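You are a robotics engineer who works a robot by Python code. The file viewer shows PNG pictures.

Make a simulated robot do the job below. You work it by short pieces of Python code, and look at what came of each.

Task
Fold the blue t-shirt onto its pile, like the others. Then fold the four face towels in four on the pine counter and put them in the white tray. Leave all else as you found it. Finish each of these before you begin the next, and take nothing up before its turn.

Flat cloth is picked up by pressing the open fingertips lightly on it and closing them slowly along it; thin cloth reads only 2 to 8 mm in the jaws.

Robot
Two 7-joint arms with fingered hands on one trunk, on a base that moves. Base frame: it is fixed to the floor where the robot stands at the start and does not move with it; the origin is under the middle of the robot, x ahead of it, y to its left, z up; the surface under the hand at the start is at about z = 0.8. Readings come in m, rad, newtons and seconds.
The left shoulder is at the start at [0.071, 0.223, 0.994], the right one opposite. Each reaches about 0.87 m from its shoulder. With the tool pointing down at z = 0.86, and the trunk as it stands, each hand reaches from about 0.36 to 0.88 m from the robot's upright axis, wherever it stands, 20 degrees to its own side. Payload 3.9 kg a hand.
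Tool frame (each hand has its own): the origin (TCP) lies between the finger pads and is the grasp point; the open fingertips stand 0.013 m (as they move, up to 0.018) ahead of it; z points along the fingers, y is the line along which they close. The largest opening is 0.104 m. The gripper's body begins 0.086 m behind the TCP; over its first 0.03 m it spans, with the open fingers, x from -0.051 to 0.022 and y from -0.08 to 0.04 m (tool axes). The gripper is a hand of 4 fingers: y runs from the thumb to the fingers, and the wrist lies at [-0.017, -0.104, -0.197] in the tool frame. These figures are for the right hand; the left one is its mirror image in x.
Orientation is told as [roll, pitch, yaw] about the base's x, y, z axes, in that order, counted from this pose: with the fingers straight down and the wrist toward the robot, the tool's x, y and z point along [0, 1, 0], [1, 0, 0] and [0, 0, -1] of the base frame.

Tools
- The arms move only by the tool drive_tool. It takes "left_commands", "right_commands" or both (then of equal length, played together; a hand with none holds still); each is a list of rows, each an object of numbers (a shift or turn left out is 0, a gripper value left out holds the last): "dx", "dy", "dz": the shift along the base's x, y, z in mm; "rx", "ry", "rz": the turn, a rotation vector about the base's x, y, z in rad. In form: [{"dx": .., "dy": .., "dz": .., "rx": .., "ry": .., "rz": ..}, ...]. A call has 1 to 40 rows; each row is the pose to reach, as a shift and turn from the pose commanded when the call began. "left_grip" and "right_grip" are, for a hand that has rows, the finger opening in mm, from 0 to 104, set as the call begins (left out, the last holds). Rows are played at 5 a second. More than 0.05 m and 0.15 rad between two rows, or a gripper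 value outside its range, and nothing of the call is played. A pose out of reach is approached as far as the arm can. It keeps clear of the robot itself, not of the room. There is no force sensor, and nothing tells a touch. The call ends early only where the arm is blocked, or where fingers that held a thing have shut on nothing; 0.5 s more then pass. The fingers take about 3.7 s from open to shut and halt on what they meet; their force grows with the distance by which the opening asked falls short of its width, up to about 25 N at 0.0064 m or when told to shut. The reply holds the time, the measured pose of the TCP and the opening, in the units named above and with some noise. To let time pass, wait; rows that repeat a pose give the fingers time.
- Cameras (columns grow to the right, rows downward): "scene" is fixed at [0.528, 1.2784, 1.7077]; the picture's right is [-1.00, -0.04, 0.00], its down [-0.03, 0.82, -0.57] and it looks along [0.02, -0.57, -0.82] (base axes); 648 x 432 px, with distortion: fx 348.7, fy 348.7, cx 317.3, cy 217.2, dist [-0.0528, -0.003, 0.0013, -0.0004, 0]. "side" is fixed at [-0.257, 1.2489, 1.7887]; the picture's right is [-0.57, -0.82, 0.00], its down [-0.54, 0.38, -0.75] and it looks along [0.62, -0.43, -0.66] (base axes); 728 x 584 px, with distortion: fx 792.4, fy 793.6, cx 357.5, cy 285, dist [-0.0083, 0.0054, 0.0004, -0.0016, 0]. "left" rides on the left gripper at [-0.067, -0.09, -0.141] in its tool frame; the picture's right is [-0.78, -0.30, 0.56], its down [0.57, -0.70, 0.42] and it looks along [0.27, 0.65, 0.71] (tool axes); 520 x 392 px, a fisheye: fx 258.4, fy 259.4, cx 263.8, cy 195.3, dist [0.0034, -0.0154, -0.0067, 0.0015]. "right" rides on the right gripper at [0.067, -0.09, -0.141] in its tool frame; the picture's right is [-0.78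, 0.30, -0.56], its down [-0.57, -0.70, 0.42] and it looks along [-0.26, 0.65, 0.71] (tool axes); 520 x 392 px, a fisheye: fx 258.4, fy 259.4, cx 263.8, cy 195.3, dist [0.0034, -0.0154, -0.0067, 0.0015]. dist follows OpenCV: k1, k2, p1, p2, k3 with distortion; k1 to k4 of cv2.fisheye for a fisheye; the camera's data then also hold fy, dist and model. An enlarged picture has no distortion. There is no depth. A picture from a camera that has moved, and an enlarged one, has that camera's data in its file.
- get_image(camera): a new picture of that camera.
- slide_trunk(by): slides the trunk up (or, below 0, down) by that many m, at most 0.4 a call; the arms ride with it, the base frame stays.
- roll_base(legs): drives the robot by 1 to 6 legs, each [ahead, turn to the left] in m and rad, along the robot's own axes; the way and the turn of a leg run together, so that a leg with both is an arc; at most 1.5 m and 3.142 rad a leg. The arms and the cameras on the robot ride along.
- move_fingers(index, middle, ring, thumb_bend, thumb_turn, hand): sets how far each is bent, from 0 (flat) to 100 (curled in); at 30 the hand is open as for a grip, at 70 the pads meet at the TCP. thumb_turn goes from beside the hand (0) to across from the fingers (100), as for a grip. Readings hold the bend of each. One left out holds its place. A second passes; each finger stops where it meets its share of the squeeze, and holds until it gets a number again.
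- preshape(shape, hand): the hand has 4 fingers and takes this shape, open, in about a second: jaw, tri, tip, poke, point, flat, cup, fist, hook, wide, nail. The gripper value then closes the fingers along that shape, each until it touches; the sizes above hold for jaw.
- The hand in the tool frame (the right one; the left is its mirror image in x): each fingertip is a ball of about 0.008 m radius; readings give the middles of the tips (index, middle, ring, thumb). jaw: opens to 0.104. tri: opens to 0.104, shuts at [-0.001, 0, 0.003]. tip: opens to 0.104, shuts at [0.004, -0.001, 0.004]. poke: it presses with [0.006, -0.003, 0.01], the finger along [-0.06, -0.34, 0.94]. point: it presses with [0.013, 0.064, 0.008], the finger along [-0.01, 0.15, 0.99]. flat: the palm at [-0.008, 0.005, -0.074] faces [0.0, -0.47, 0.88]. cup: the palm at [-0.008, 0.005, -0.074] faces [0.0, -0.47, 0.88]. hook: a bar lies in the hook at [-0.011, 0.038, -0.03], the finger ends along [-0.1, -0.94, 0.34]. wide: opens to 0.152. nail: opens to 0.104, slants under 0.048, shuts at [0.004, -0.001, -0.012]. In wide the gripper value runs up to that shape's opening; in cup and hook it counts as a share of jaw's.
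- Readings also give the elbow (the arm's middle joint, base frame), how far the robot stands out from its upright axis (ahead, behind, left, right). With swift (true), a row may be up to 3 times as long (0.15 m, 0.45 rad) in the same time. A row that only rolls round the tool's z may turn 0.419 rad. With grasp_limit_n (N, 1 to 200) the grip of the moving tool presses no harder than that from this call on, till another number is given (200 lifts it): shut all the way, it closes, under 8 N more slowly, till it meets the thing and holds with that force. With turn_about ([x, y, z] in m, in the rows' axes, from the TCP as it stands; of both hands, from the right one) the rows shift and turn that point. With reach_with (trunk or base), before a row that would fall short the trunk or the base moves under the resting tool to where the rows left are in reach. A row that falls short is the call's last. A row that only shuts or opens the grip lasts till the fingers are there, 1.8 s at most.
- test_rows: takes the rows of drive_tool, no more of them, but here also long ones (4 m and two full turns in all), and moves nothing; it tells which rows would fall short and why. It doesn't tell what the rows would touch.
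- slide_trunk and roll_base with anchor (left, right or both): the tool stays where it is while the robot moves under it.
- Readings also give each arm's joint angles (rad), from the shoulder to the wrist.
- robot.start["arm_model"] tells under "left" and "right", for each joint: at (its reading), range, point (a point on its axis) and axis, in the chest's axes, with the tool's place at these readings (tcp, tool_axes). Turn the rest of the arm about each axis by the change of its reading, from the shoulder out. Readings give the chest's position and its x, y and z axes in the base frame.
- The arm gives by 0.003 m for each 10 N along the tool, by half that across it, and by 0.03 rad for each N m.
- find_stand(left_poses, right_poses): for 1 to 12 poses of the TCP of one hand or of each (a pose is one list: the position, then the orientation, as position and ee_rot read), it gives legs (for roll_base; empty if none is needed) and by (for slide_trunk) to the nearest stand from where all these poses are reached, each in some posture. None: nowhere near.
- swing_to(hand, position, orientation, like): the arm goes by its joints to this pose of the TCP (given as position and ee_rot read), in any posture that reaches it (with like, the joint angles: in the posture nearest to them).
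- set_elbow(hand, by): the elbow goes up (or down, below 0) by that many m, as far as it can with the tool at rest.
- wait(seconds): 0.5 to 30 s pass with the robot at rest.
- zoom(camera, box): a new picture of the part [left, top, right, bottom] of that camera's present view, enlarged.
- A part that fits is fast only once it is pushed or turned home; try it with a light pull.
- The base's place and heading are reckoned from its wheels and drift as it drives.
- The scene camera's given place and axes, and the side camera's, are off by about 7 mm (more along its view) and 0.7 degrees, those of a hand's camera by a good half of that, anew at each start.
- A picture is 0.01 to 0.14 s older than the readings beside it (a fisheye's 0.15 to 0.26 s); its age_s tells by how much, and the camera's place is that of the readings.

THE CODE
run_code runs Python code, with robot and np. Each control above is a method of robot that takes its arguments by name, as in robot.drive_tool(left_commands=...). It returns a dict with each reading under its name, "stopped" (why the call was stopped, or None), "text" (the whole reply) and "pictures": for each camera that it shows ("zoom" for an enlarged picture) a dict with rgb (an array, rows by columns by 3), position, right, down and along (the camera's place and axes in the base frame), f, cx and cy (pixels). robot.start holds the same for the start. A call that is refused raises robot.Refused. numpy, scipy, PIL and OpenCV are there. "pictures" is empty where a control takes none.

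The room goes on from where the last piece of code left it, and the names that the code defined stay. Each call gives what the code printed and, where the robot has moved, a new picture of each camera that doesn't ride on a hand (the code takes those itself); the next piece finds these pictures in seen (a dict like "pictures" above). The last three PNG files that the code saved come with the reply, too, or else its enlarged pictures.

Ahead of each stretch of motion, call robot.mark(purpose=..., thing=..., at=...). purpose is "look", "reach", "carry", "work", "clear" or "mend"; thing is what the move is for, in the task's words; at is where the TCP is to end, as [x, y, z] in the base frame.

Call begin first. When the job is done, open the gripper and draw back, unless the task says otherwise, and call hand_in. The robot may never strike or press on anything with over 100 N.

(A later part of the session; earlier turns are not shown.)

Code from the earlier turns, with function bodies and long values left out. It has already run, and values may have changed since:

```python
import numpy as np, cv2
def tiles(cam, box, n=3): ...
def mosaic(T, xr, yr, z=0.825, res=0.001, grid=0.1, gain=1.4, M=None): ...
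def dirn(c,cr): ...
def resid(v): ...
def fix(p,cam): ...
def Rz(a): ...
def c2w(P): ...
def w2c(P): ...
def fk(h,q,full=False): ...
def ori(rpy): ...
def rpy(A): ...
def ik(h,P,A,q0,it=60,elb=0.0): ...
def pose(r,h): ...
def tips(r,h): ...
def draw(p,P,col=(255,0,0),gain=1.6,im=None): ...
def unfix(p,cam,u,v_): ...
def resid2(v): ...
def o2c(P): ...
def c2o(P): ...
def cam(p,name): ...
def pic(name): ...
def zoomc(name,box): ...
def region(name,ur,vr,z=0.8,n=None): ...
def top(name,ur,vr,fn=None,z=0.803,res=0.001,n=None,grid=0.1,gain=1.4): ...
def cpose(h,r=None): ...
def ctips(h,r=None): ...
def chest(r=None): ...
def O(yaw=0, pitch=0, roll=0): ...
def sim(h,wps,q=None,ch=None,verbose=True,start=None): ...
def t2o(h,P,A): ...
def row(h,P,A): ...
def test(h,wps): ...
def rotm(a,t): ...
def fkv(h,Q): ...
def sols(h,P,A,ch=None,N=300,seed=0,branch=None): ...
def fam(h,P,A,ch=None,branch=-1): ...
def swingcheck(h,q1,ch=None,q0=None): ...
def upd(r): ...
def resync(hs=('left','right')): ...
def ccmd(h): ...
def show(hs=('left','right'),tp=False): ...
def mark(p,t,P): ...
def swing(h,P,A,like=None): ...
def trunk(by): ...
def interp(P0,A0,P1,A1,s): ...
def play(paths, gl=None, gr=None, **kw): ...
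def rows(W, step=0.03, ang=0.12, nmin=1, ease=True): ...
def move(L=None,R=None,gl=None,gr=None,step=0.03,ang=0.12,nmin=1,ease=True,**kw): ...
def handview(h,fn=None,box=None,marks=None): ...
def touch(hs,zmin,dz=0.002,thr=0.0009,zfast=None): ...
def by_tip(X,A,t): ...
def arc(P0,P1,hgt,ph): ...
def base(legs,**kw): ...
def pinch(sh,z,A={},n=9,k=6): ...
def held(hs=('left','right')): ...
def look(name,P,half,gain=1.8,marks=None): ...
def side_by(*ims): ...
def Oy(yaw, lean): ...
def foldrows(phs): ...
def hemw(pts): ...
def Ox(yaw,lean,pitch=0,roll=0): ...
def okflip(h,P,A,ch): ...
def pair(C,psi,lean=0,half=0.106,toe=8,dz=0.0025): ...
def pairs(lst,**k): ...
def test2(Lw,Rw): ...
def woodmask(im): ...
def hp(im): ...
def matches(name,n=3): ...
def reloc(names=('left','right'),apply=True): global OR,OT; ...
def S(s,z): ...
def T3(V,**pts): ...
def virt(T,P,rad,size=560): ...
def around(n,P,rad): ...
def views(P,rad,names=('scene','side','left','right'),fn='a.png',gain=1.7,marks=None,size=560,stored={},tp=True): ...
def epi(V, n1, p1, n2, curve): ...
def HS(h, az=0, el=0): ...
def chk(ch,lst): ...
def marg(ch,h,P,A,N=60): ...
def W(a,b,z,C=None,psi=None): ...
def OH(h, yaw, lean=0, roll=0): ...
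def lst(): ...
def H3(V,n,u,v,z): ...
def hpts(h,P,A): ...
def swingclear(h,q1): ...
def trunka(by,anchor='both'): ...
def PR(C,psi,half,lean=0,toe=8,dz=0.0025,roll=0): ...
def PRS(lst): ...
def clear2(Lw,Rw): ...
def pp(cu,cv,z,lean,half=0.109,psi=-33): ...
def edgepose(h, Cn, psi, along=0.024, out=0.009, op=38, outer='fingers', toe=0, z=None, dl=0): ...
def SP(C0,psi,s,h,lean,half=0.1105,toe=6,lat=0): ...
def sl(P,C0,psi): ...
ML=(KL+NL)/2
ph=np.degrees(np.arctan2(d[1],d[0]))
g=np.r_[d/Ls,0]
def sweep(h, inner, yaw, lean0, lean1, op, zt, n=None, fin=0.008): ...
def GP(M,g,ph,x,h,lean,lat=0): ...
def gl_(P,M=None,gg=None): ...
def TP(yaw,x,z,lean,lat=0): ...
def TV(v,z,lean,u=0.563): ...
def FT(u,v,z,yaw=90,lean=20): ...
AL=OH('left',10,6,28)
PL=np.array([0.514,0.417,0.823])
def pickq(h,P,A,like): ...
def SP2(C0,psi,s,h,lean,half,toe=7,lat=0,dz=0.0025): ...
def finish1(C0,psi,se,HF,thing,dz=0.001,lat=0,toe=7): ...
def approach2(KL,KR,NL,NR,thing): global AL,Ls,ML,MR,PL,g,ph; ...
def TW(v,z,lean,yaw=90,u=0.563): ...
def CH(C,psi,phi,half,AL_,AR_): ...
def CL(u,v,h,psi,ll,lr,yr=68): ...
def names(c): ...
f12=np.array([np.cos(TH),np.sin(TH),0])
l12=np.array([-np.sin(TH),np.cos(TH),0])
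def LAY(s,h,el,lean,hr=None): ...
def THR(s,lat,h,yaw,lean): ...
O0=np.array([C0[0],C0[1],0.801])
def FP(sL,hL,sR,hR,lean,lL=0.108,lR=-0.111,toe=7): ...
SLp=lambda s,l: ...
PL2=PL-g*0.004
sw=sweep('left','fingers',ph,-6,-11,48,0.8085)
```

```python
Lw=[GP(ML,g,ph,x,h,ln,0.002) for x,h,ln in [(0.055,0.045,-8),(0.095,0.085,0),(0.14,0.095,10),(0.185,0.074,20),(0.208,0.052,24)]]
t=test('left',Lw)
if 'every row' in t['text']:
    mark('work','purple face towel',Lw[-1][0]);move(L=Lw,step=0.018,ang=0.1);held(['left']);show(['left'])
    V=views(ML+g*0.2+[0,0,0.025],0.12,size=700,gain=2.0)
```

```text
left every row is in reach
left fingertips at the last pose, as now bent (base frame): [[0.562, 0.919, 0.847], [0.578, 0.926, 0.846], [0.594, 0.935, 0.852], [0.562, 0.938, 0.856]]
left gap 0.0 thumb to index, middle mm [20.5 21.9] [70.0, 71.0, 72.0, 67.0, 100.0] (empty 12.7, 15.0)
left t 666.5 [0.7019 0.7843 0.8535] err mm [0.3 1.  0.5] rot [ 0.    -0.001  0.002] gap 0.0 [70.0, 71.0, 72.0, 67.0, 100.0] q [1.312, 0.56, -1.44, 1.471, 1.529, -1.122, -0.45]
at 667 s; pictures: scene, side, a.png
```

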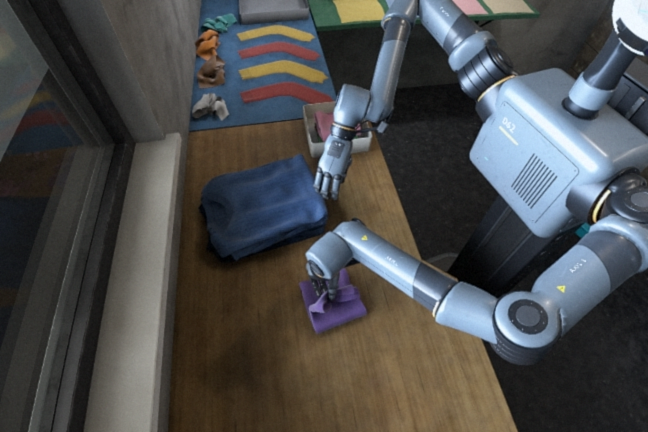

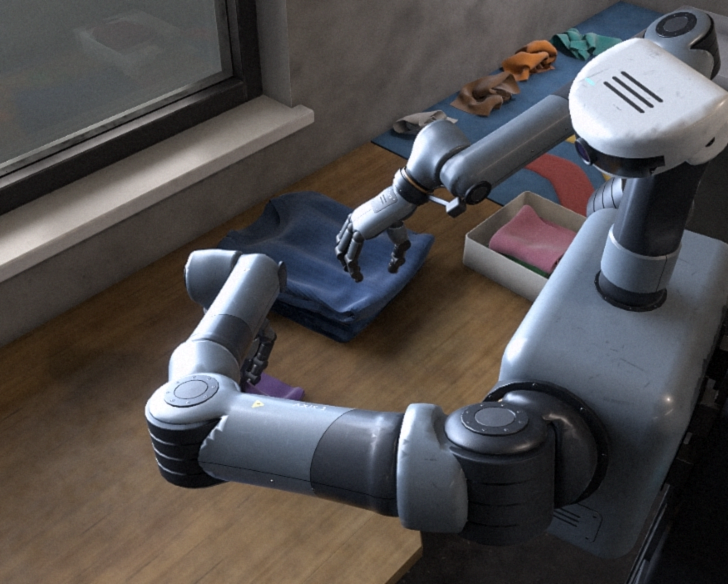

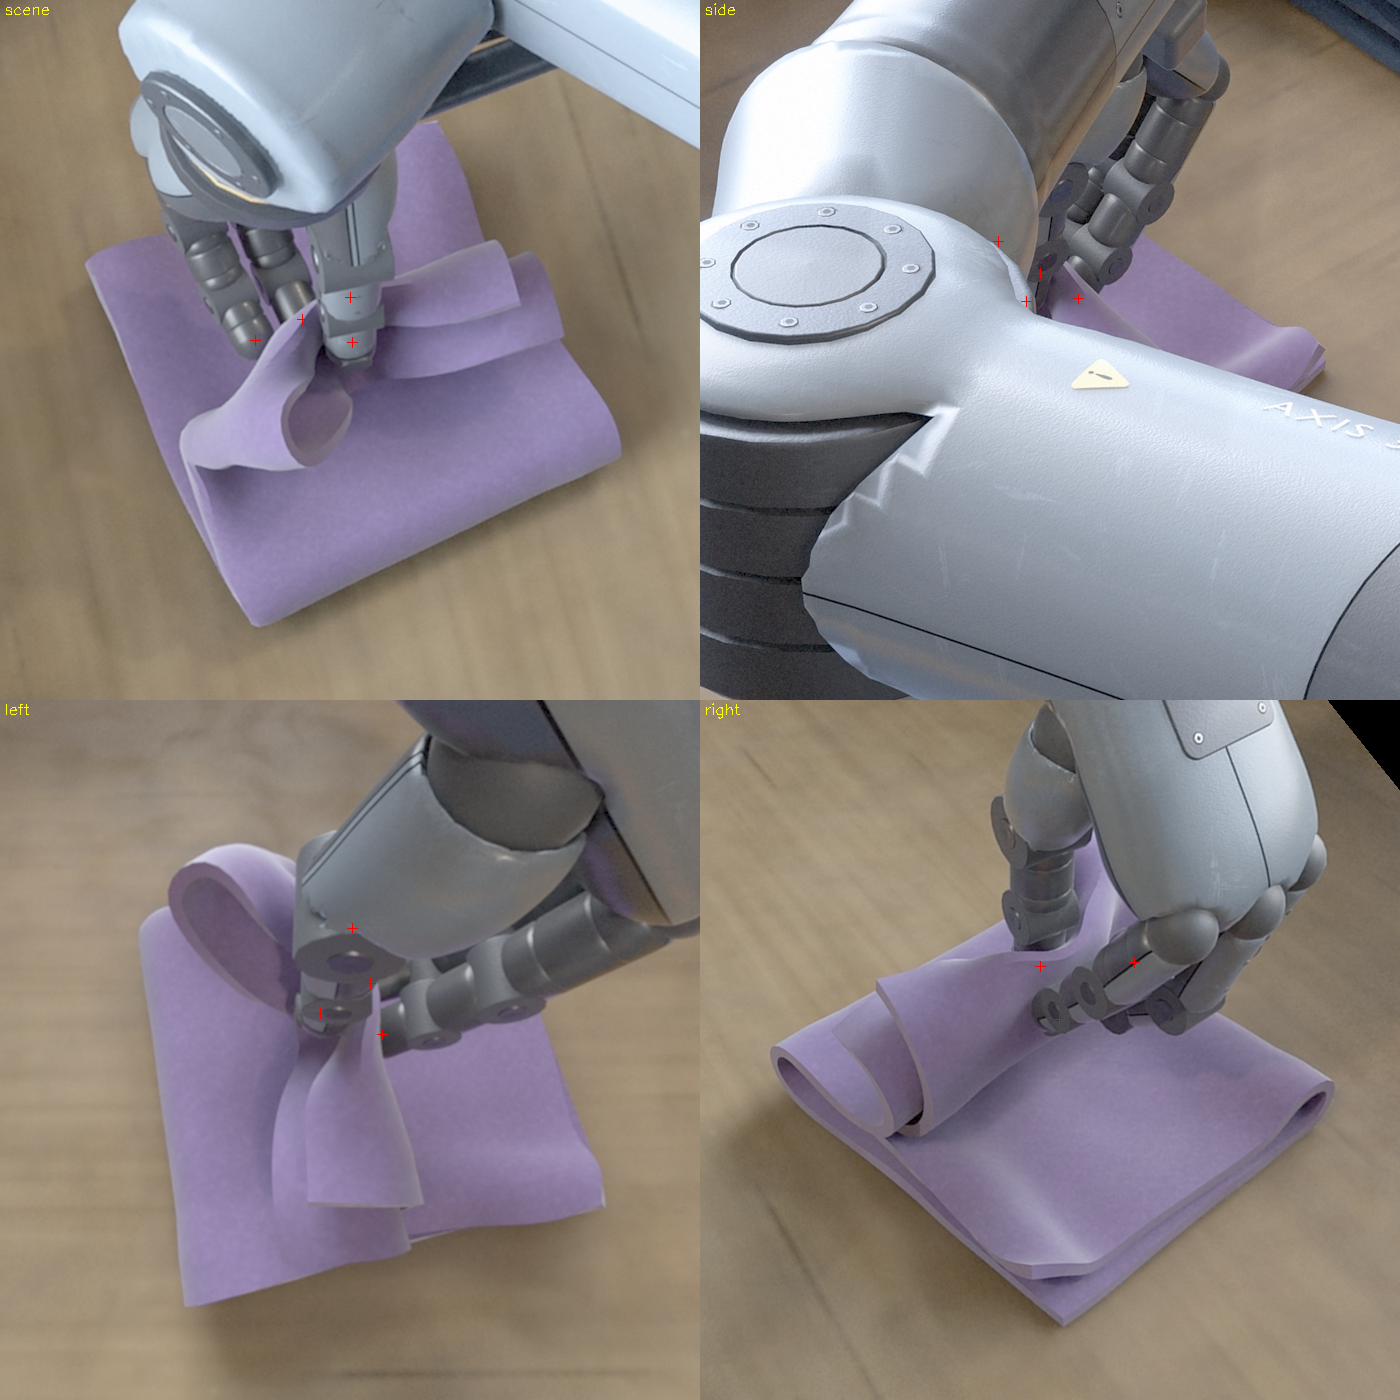

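```python
print('spine near',gl_(T3(V,scene=(620,450),left=(188,1303),right=(772,1055))))
print('spine far',gl_(T3(V,scene=(255,625),left=(140,930))))
print('end far',gl_(T3(V,scene=(87,265),right=(1333,1090))))
print('end near',gl_(T3(V,scene=(437,122),left=(604,1203),side=(1324,347))),gl_(H3(V,'right',1063,1322,0.803)))
print('flap c1',gl_(T3(V,scene=(521,305),left=(308,1202),right=(878,980))))
print('flap c2',gl_(T3(V,scene=(564,335),right=(833,1028))))
print('flap loop',gl_(T3(V,scene=(305,465),left=(172,890))))
print('TCP',gl_(cpose('left')[0]),[gl_(x) for x in ctips('left')])
```

```text
[0.6173 0.8442 0.8176] res mm [1.4 2.3 1.2]
spine near [ 0.1317 -0.0688  0.0166]
[0.7525 0.8733 0.8128] res mm [0.8 0.8]
spine far [0.1296 0.0694 0.0118]
[0.7782 0.7334 0.8154] res mm [0.8 0.8]
end far [0.2718 0.0673 0.0144]
[0.6466 0.7114 0.8234] res mm [1.2 1.4 0.2]
end near [ 0.2677 -0.066   0.0224] [ 0.2739 -0.0609  0.002 ]
[0.6439 0.8036 0.8688] res mm [1.7 2.2 1. ]
flap c1 [ 0.1767 -0.0506  0.0678]
[0.6299 0.8122 0.8501] res mm [0.1 0.1]
flap c2 [ 0.1656 -0.0627  0.0491]
[0.7278 0.8424 0.8748] res mm [2.3 2.3]
flap loop [0.1552 0.0392 0.0738]
TCP [0.2071 0.0025 0.0525] [array([ 0.2092, -0.0044,  0.0476]), array([0.2092, 0.0135, 0.0467]), array([0.2073, 0.0315, 0.0511]), array([0.1915, 0.0032, 0.0547])]
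at 667 s; pictures: none, as the robot has not moved
```

```python
La=[GP(ML,g,ph,x,h,ln,0.002) for x,h,ln in [(0.226,0.04,25),(0.237,0.031,24)]]
Lb=[GP(ML,g,ph,x,h,ln,0.002) for x,h,ln in [(0.238,0.031,23),(0.240,0.031,21),(0.243,0.031,18),(0.248,0.031,15),(0.255,0.031,13),(0.265,0.031,12),(0.276,0.031,12),(0.287,0.032,11),(0.296,0.037,10),(0.30,0.052,9),(0.298,0.072,8)]]
clear2(La+Lb,[ccmd('right')]*13);print(np.round(hpts('left',*Lb[-3]),3))
V3=views(np.array([0.76,0.62,0.83]),0.13,size=700,gain=2.0,names=('scene','side'),marks=[(0.70,0.64,0.801),(0.75,0.64,0.801),(0.80,0.64,0.801),(0.75,0.60,0.801)])
t=test('left',La+Lb)
```

```text
hand clearance [np.float64(0.165), np.float64(0.16), np.float64(0.161), np.float64(0.161), np.float64(0.162), np.float64(0.162), np.float64(0.158), np.float64(0.152), np.float64(0.143), np.float64(0.136), np.float64(0.129), np.float64(0.122), np.float64(0.112)]
[[0.725 0.668 0.833]
 [0.713 0.726 0.843]
 [0.754 0.674 0.833]
 [0.729 0.648 0.89 ]
 [0.711 0.735 0.906]
 [0.722 0.68  0.936]
 [0.641 0.747 0.992]
 [0.729 0.734 0.986]
 [0.722 0.767 1.05 ]]
left every row is in reach
left fingertips at the last pose, as now bent (base frame): [[0.598, 0.835, 0.869], [0.614, 0.842, 0.868], [0.63, 0.852, 0.872], [0.597, 0.855, 0.871]]
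at 667 s; pictures: scene, side, a.png
```

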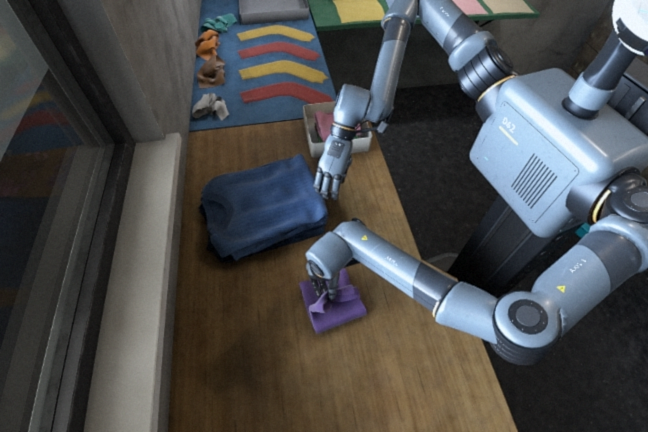

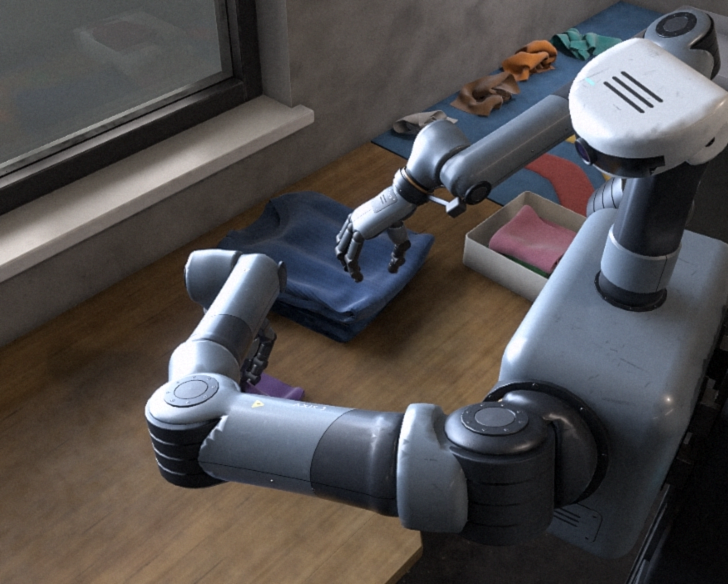

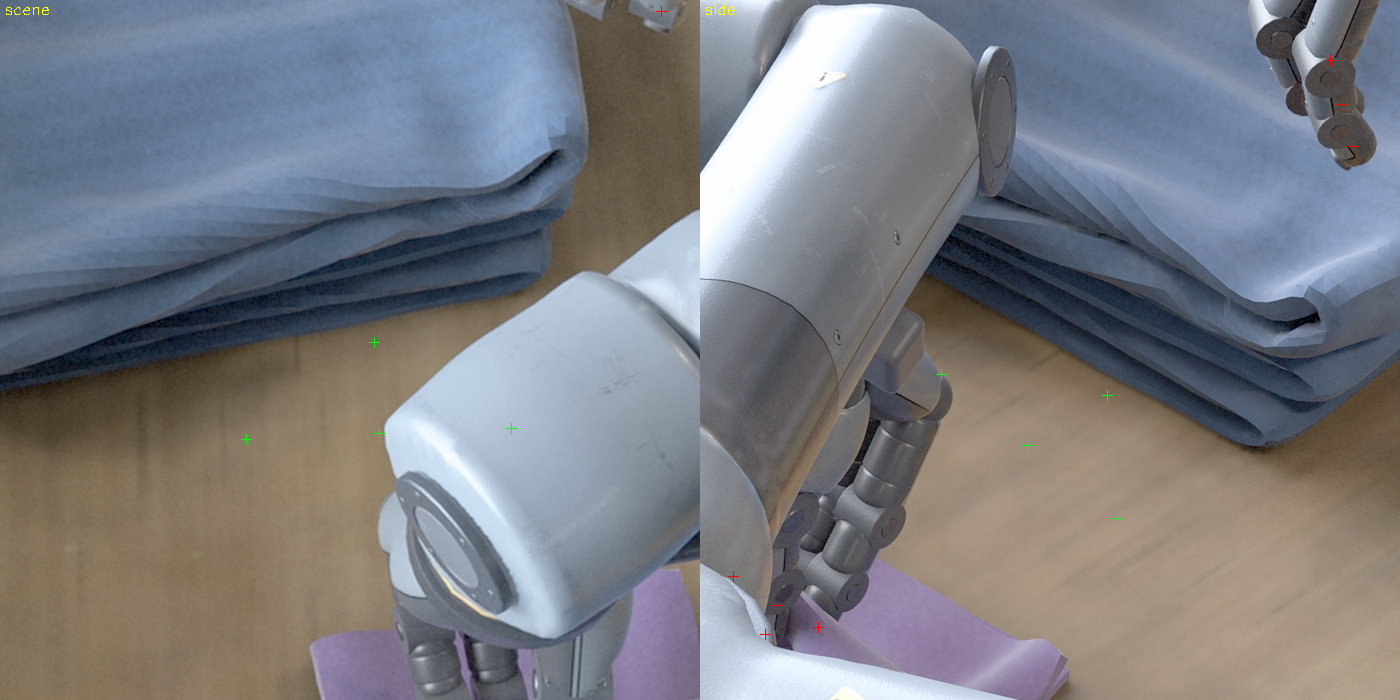

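```python
move(L=La,step=0.011)
mark('clear','purple face towel',Lb[-1][0]);play({'left':Lb},gl=34);show(['left'])
V=views(ML+g*0.21+[0,0,0.015],0.12,size=700,gain=2.0)
```

```text
left t 670.8 [0.719  0.6961 0.8725] err mm [-0.2  1.1 -0.5] rot [0.002 0.    0.004] gap 0.0348 [57.0, 57.0, 57.0, 56.0, 100.0] q [1.276, 0.469, -1.333, 1.412, 1.599, -0.965, -0.494]
at 671 s; pictures: scene, side, a.png
```

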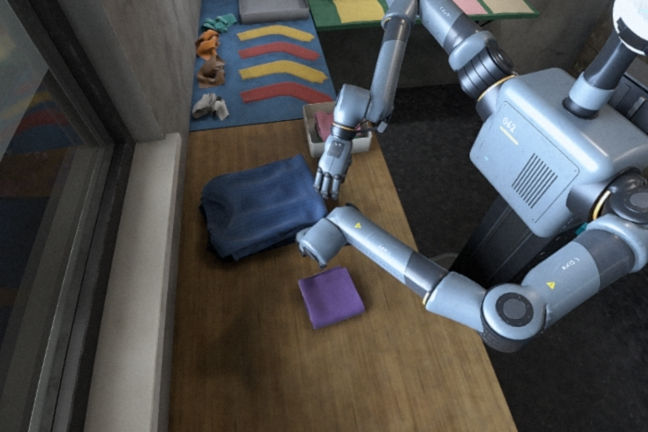

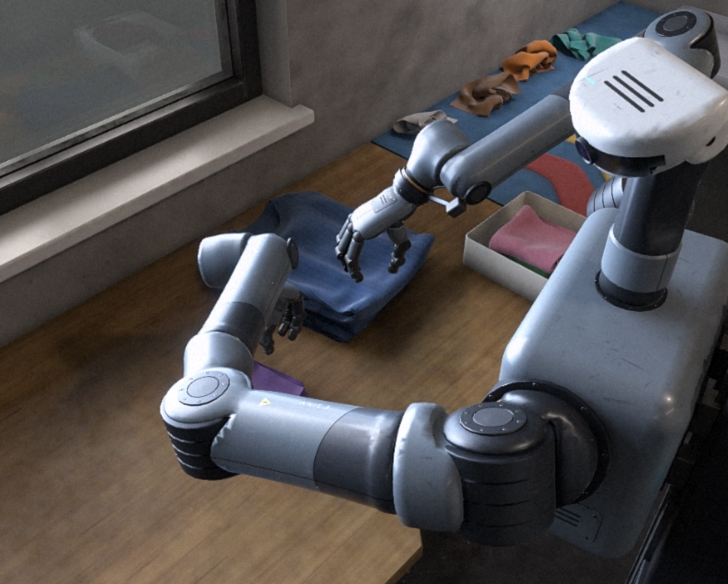

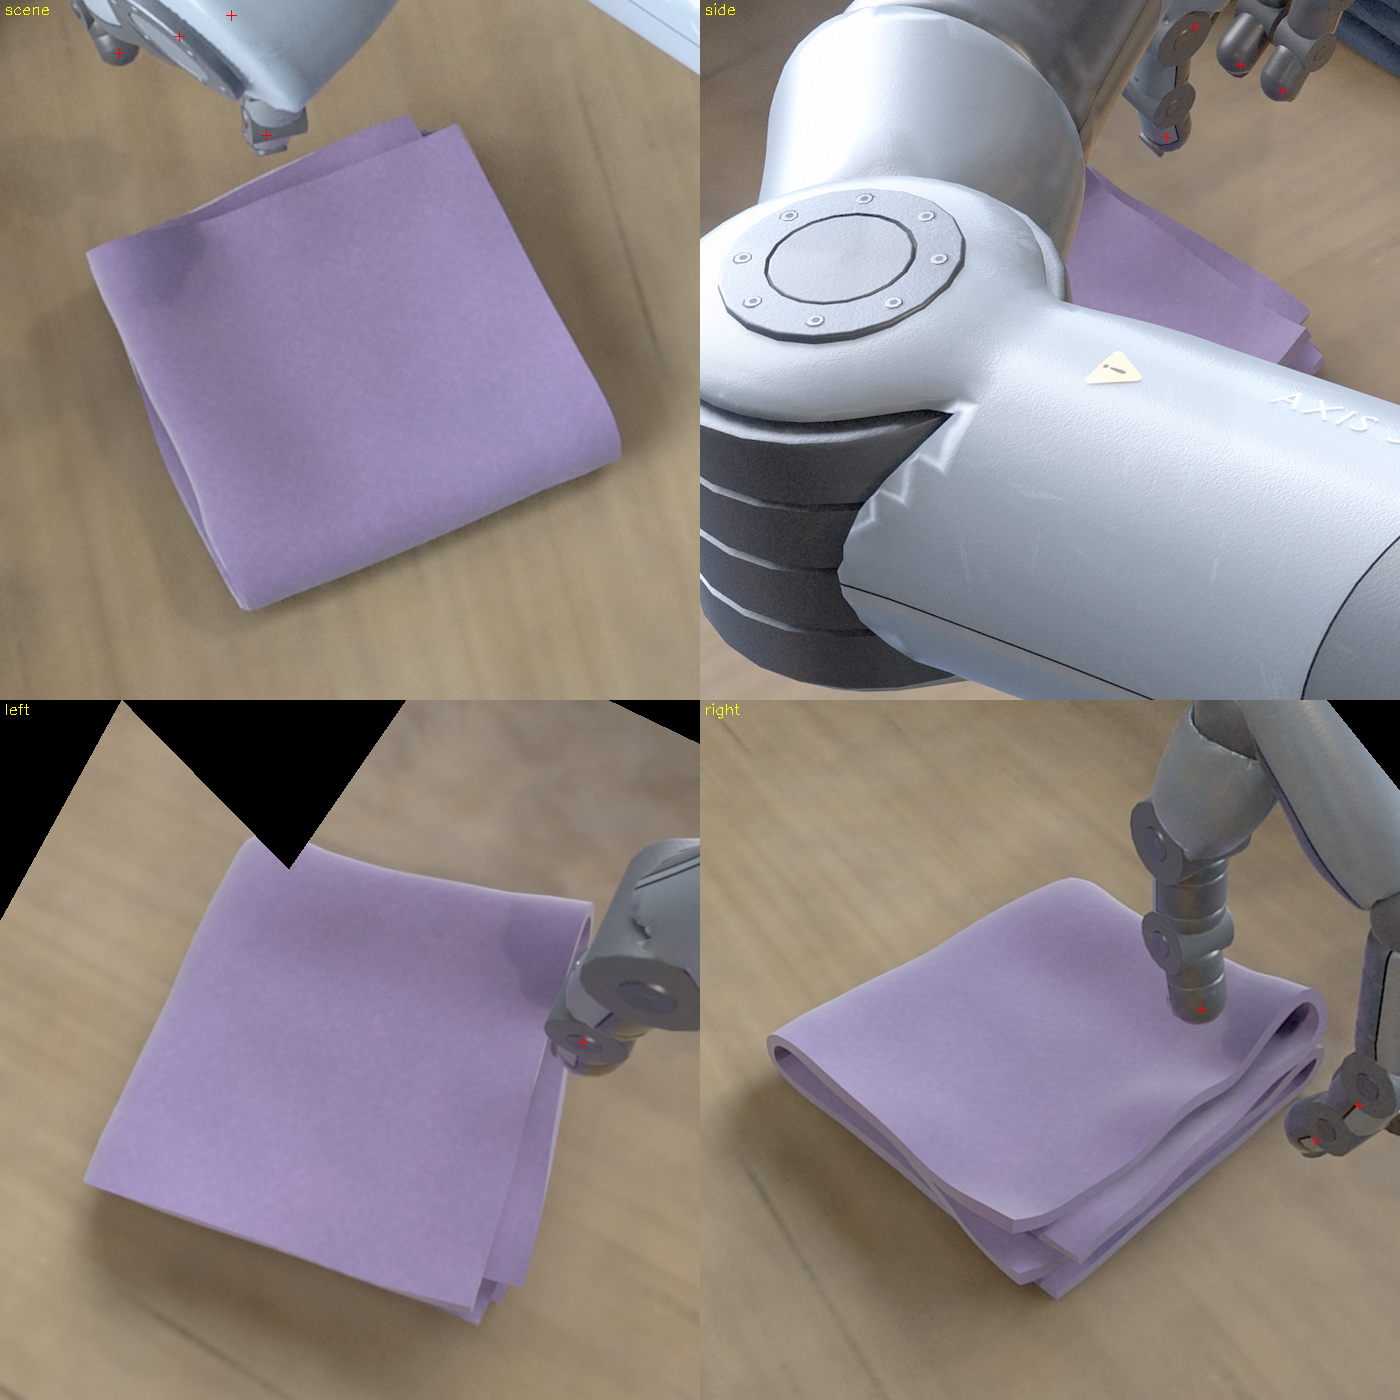

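```python
S1=T3(V,scene=(620,450),left=(86,1182),right=(768,1045));S2=H3(V,'scene',247,608,0.815)
print(gl_(S1),gl_(S2));print(gl_(H3(V,'scene',440,522,0.812)))
print(gl_(T3(V,scene=(87,252),left=(592,903),right=(1318,995))),gl_(T3(V,scene=(458,124),left=(473,1310),right=(1015,1222))))
MS=(S1+S2)/2;d=(S2-S1)[:2];phs=np.degrees(np.arctan2(d[1],d[0]))+90;fs=np.array([np.cos(np.radians(phs)),np.sin(np.radians(phs)),0]);print(MS,phs)
V3=views(np.array([0.565,0.16,0.87]),0.14,size=900,gain=1.6,names=('scene','side'))
```

```text
[0.6192 0.8357 0.813 ] res mm [0.8 1.7 1.2]
[ 0.1404 -0.0686  0.012 ] [0.141  0.0693 0.014 ]
[ 0.1422 -0.0021  0.011 ]
[0.7785 0.7344 0.8385] res mm [2.1 1.7 2.3]
[0.6455 0.7118 0.8316] res mm [1.4 1.5 0.4]
[0.2709 0.0678 0.0375] [ 0.2671 -0.067   0.0306]
[0.6869 0.8489 0.814 ] 101.01752010018964
at 671 s; pictures: a.png
```

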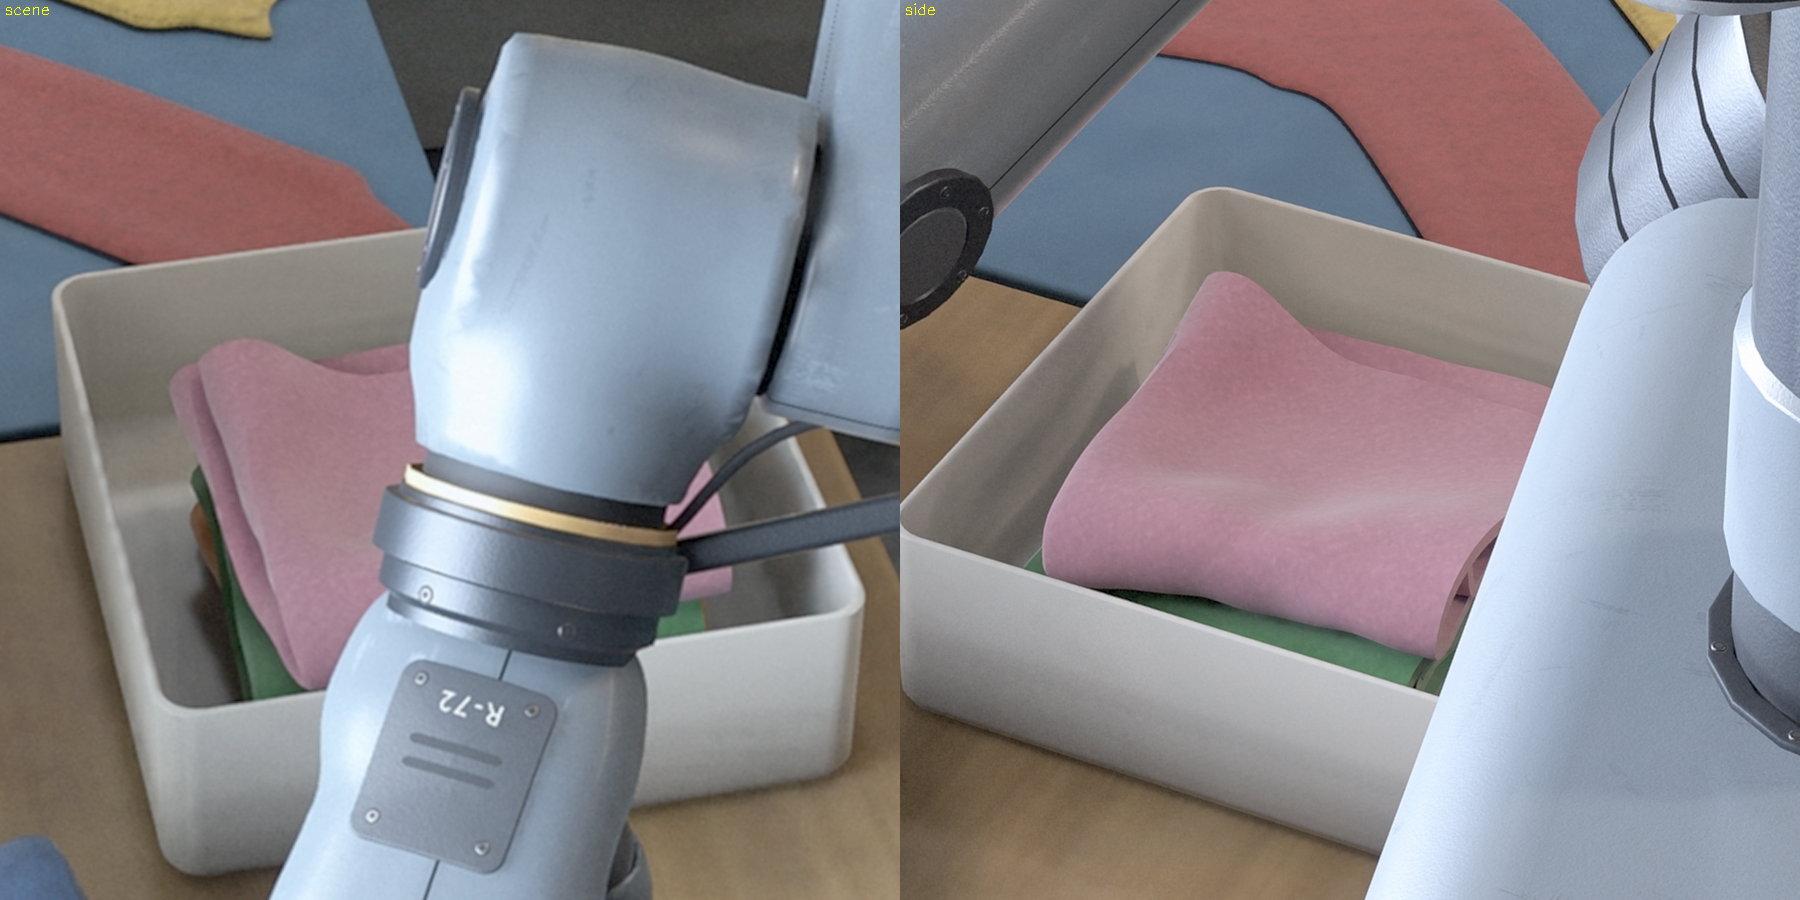

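```python
PRr=MS+fs*(0.012-0.029);PRr[2]=0.8215;ARr=Oy(phs,13)
Lw=[((0.715,0.80,0.95),Oy(-60,5)),((0.68,0.97,1.0),OH('left',-28,0,14)),((0.64,1.09,1.02),OH('left',-5,0,22)),((0.62,1.13,1.025),OH('left',2,0,25))]
Rw=[((0.655,0.565,0.98),Oy(60,2)),((0.68,0.69,0.955),Oy(77,7)),(PRr+[0,-0.015,0.08],Oy(phs-5,12)),(PRr+[0,0,0.04],ARr)]
clear2(Lw,Rw)
ch=chest()
print([round(float(marg(ch,'right',*p)),2) for p in [(PRr,ARr),(PRr+[0,0,0.15],Oy(phs,18)),TW(0.11,1.05,20,90),TW(0.10,1.03,20,96),TW(0.16,0.98,18,94),TW(0.2,0.92,10,90)]])
if test2(Lw,Rw):
    mark('reach','purple face towel',PRr);move(Lw,Rw,gl=50,step=0.035,ang=0.14);show(tp=True)
    V2=views(MS+[0,-0.02,0.01],0.09,size=640,gain=2.0,names=('scene','side','right'),marks=[MS])
```

```text
hand clearance [np.float64(0.174), np.float64(0.221), np.float64(0.23), np.float64(0.274)]
[0.91, 0.93, 0.0, 0.0, 0.0, 0.0]
every row is in reach
left t 674.4 [0.6206 1.1305 1.0252] err mm [0.6 0.5 0.2] rot [-0.002  0.004 -0.002] gap 0.0483 [51.0, 51.0, 51.0, 53.0, 100.0] q [0.887, 1.794, -1.002, 1.878, 2.175, -0.689, 0.073]
    tips [[-0.0101, 0.0314, 0.0044], [0.0109, 0.0333, 0.0039], [0.0312, 0.0332, -0.0003], [0.0002, -0.0342, 0.0027]] z [1.0254 1.0169 1.0121 1.0228]
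right t 674.4 [0.6899 0.8324 0.8605] err mm [-0.3  0.2 -1. ] rot [-0.002  0.002  0.002] gap 0.0414 [54.0, 54.0, 54.0, 54.0, 100.0] q [1.585, 0.529, -1.759, 1.449, 1.943, -0.73, -0.501]
    tips [[0.0082, 0.0279, 0.0045], [-0.0106, 0.0289, 0.0017], [-0.0318, 0.0292, 0.0001], [0.0004, -0.0288, 0.0027]] z [0.8498 0.8523 0.8537 0.8644]
at 674 s; pictures: scene, side, a.png
```

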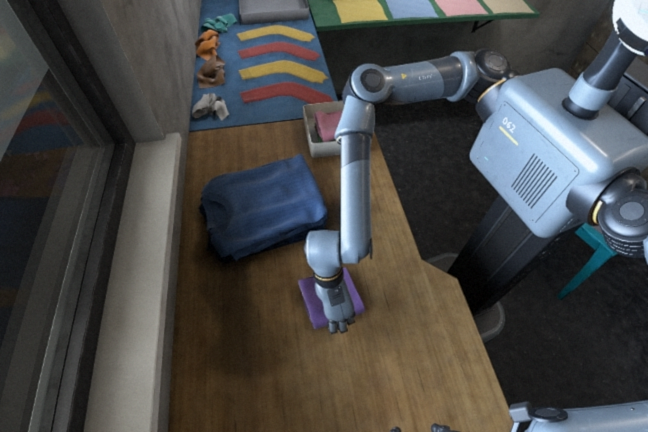

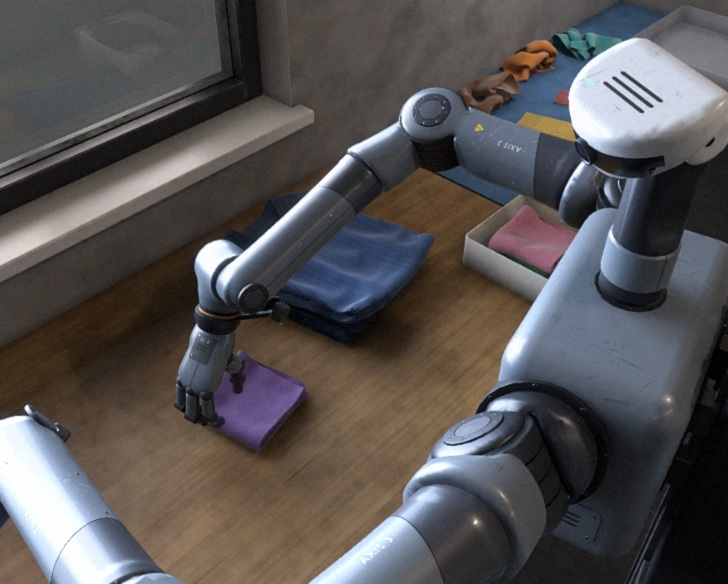

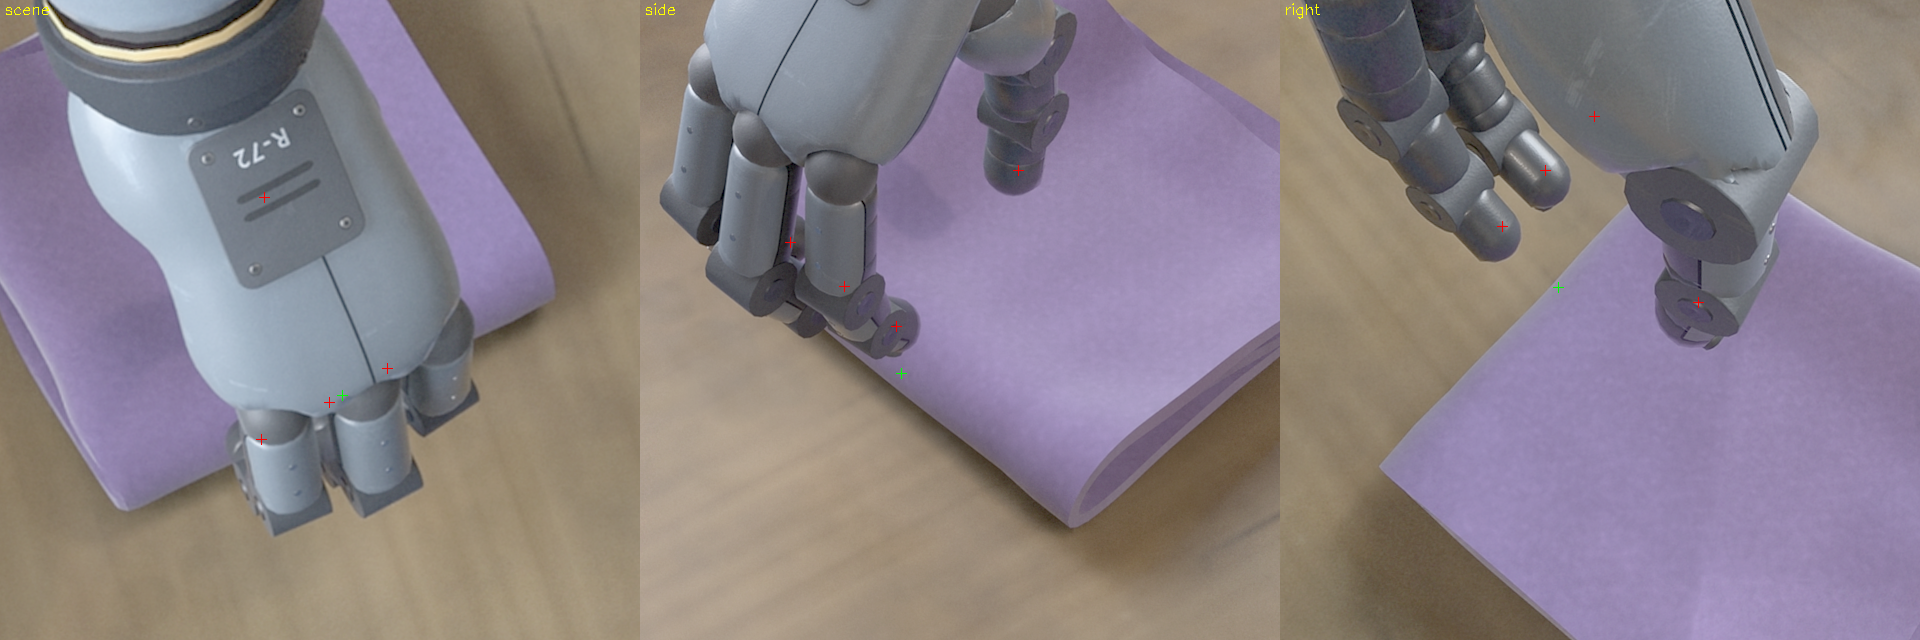

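```python
move(R=[(PRr,ARr)],step=0.014);show(['right'],tp=True)
V2=views(MS+[0,-0.02,0.01],0.07,size=640,gain=2.0,names=('left','side','right'),marks=[MS])
for p in [TW(0.11,1.05,20,90),TW(0.10,1.03,20,96),TW(0.2,0.92,10,90)]:fam('right',*p,chest())
```

```text
right t 675.6 [0.689  0.8334 0.8212] err mm [-1.2  1.2 -0.3] rot [-0.002  0.002  0.001] gap 0.0418 [54.0, 54.0, 54.0, 54.0, 100.0] q [1.504, 0.461, -1.782, 1.365, 1.906, -0.684, -0.527]
    tips [[0.0082, 0.0279, 0.0045], [-0.0106, 0.0289, 0.0017], [-0.0318, 0.0292, 0.0001], [0.0004, -0.0297, 0.003]] z [0.8105 0.813  0.8144 0.825 ]
right [0.563 0.11  1.05 ] 58
     [ 2.36  2.52 -2.16  1.77  1.75 -1.84 -1.55] [0.25 0.19 1.2 ] margin 0.05
     [ 1.54  2.33 -1.72  1.77  2.14 -1.51 -1.67] [0.25 0.19 1.31] margin 0.23
     [ 1.24  2.31 -1.52  1.76  2.26 -1.43 -1.73] [0.26 0.2  1.34] margin 0.25
     [ 0.7   2.33 -1.17  1.72  2.49 -1.31 -1.85] [0.28 0.22 1.38] margin 0.23
     [-0.74  1.32  0.98  1.74  1.8  -1.85 -1.49] [0.25 0.17 1.19] margin 0.16
     [-0.98  1.41  1.07  1.72  1.92 -1.71 -1.53] [0.24 0.17 1.24] margin 0.17
     [ 2.05  0.79  2.18  1.43 -2.18 -1.48 -2.9 ] [0.53 0.4  1.38] margin 0.10
     [ 2.43  1.02  2.37  1.48 -2.67 -1.24 -2.64] [0.46 0.35 1.44] margin 0.20
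right [0.563 0.1   1.03 ] 51
     [ 2.36  2.51 -2.22  1.73  1.73 -1.82 -1.69] [0.25 0.19 1.2 ] margin 0.06
     [ 1.55  2.3  -1.79  1.74  2.12 -1.49 -1.81] [0.26 0.19 1.31] margin 0.26
     [ 1.05  2.28 -1.44  1.72  2.32 -1.37 -1.9 ] [0.27 0.2  1.35] margin 0.29
     [ 0.68  2.29 -1.19  1.69  2.47 -1.3  -1.98] [0.29 0.22 1.37] margin 0.28
     [-0.02  2.42 -0.79  1.6   2.86 -1.2  -2.22] [0.34 0.26 1.42] margin 0.00
     [-0.69  1.3   0.91  1.71  1.76 -1.86 -1.62] [0.25 0.17 1.18] margin 0.15
     [-1.    1.44  1.02  1.68  1.93 -1.68 -1.67] [0.24 0.17 1.24] margin 0.15
     [ 2.03  0.84  2.25  1.39 -2.23 -1.44 -2.98] [0.53 0.39 1.38] margin 0.02
     [ 2.43  1.1   2.43  1.46 -2.77 -1.2  -2.69] [0.46 0.33 1.44] margin 0.09
right [0.563 0.2   0.92 ] 80
     [ 1.79  2.28 -2.23  1.9   2.16 -1.19 -1.66] [0.27 0.18 1.28] margin 0.28
     [ 1.47  2.21 -1.99  1.9   2.29 -1.11 -1.73] [0.28 0.19 1.31] margin 0.36
     [ 1.02  2.17 -1.61  1.89  2.45 -1.05 -1.81] [0.3  0.2  1.33] margin 0.40
     [ 0.52  2.17 -1.19  1.86  2.62 -1.   -1.9 ] [0.32 0.21 1.35] margin 0.24
     [-0.71  2.54 -0.44  1.64 -2.81 -1.01 -2.47] [0.43 0.3  1.39] margin 0.02
     [-0.82  1.3   0.67  1.88  1.91 -1.45 -1.48] [0.23 0.17 1.19] margin 0.34
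     [ 2.94  1.6   2.5   1.73  2.84 -0.92 -2.09] [0.36 0.23 1.39] margin 0.02
at 676 s; pictures: scene, side, a.png
```

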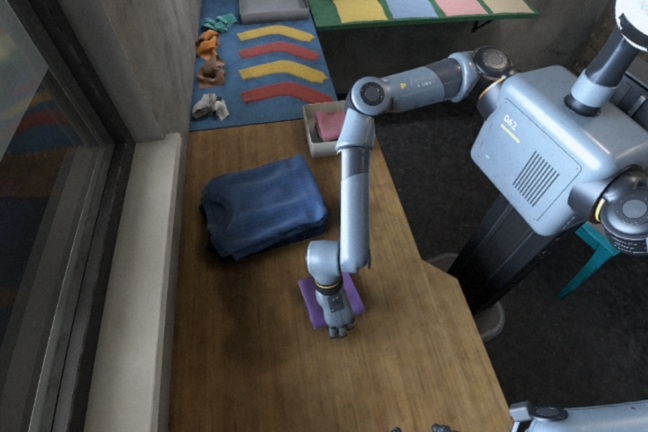

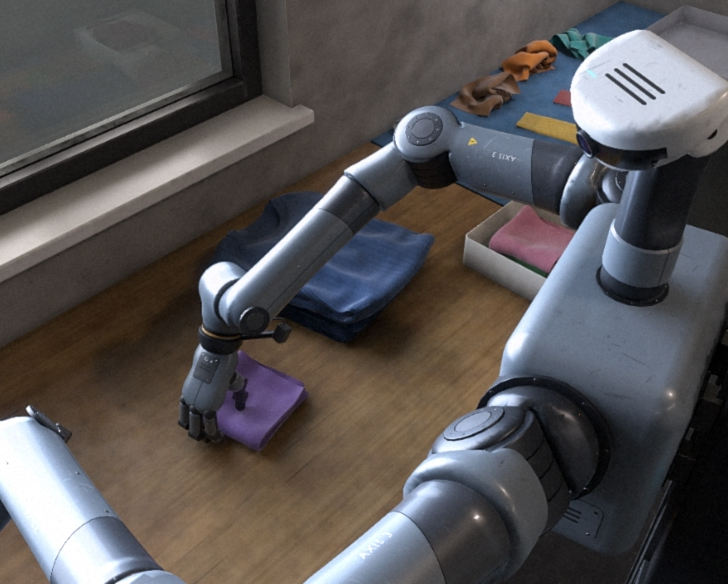

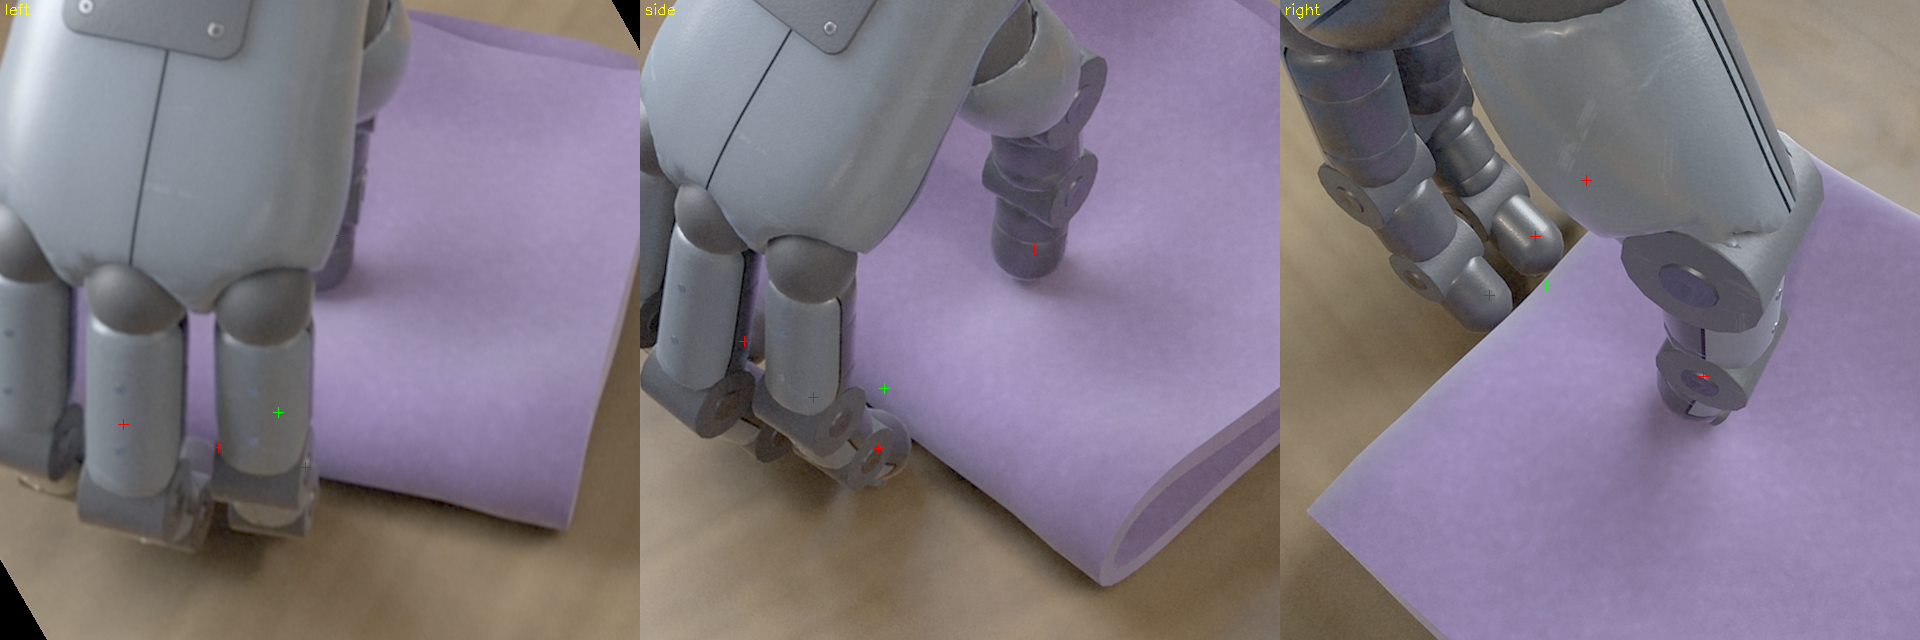

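```python
sw=sweep('right','thumb',phs,12,18,42,0.8215,fin=0.013)
mark('reach','purple face towel',sw[-1][0]);play({'right':sw},gr=0);held(['right']);show(['right'],tp=True)
V2=views(MS+[0,-0.03,0.012],0.09,size=640,gain=2.0,names=('left','side','right'))
V3=views(np.array([0.565,0.16,0.87]),0.14,size=900,gain=1.6,names=('scene','side'),fn='b.png')
```

```text
right gap 0.0036 thumb to index, middle mm [25.5 27.5] [70.0, 70.0, 71.0, 63.0, 100.0] (empty 12.7, 15.0)
right t 678.1 [0.6916 0.8171 0.8202] err mm [-0.5 -0.3 -0.1] rot [-0.001 -0.004  0.003] gap 0.0036 [70.0, 70.0, 71.0, 63.0, 100.0] q [1.534, 0.452, -1.82, 1.374, 1.874, -0.731, -0.478]
    tips [[0.0068, 0.0055, 0.0042], [-0.0108, 0.0059, 0.0038], [-0.0298, 0.0008, 0.0001], [0.0004, -0.0192, 0.0032]] z [0.8145 0.8148 0.82   0.8231]
at 678 s; pictures: scene, side, a.png, b.png
```

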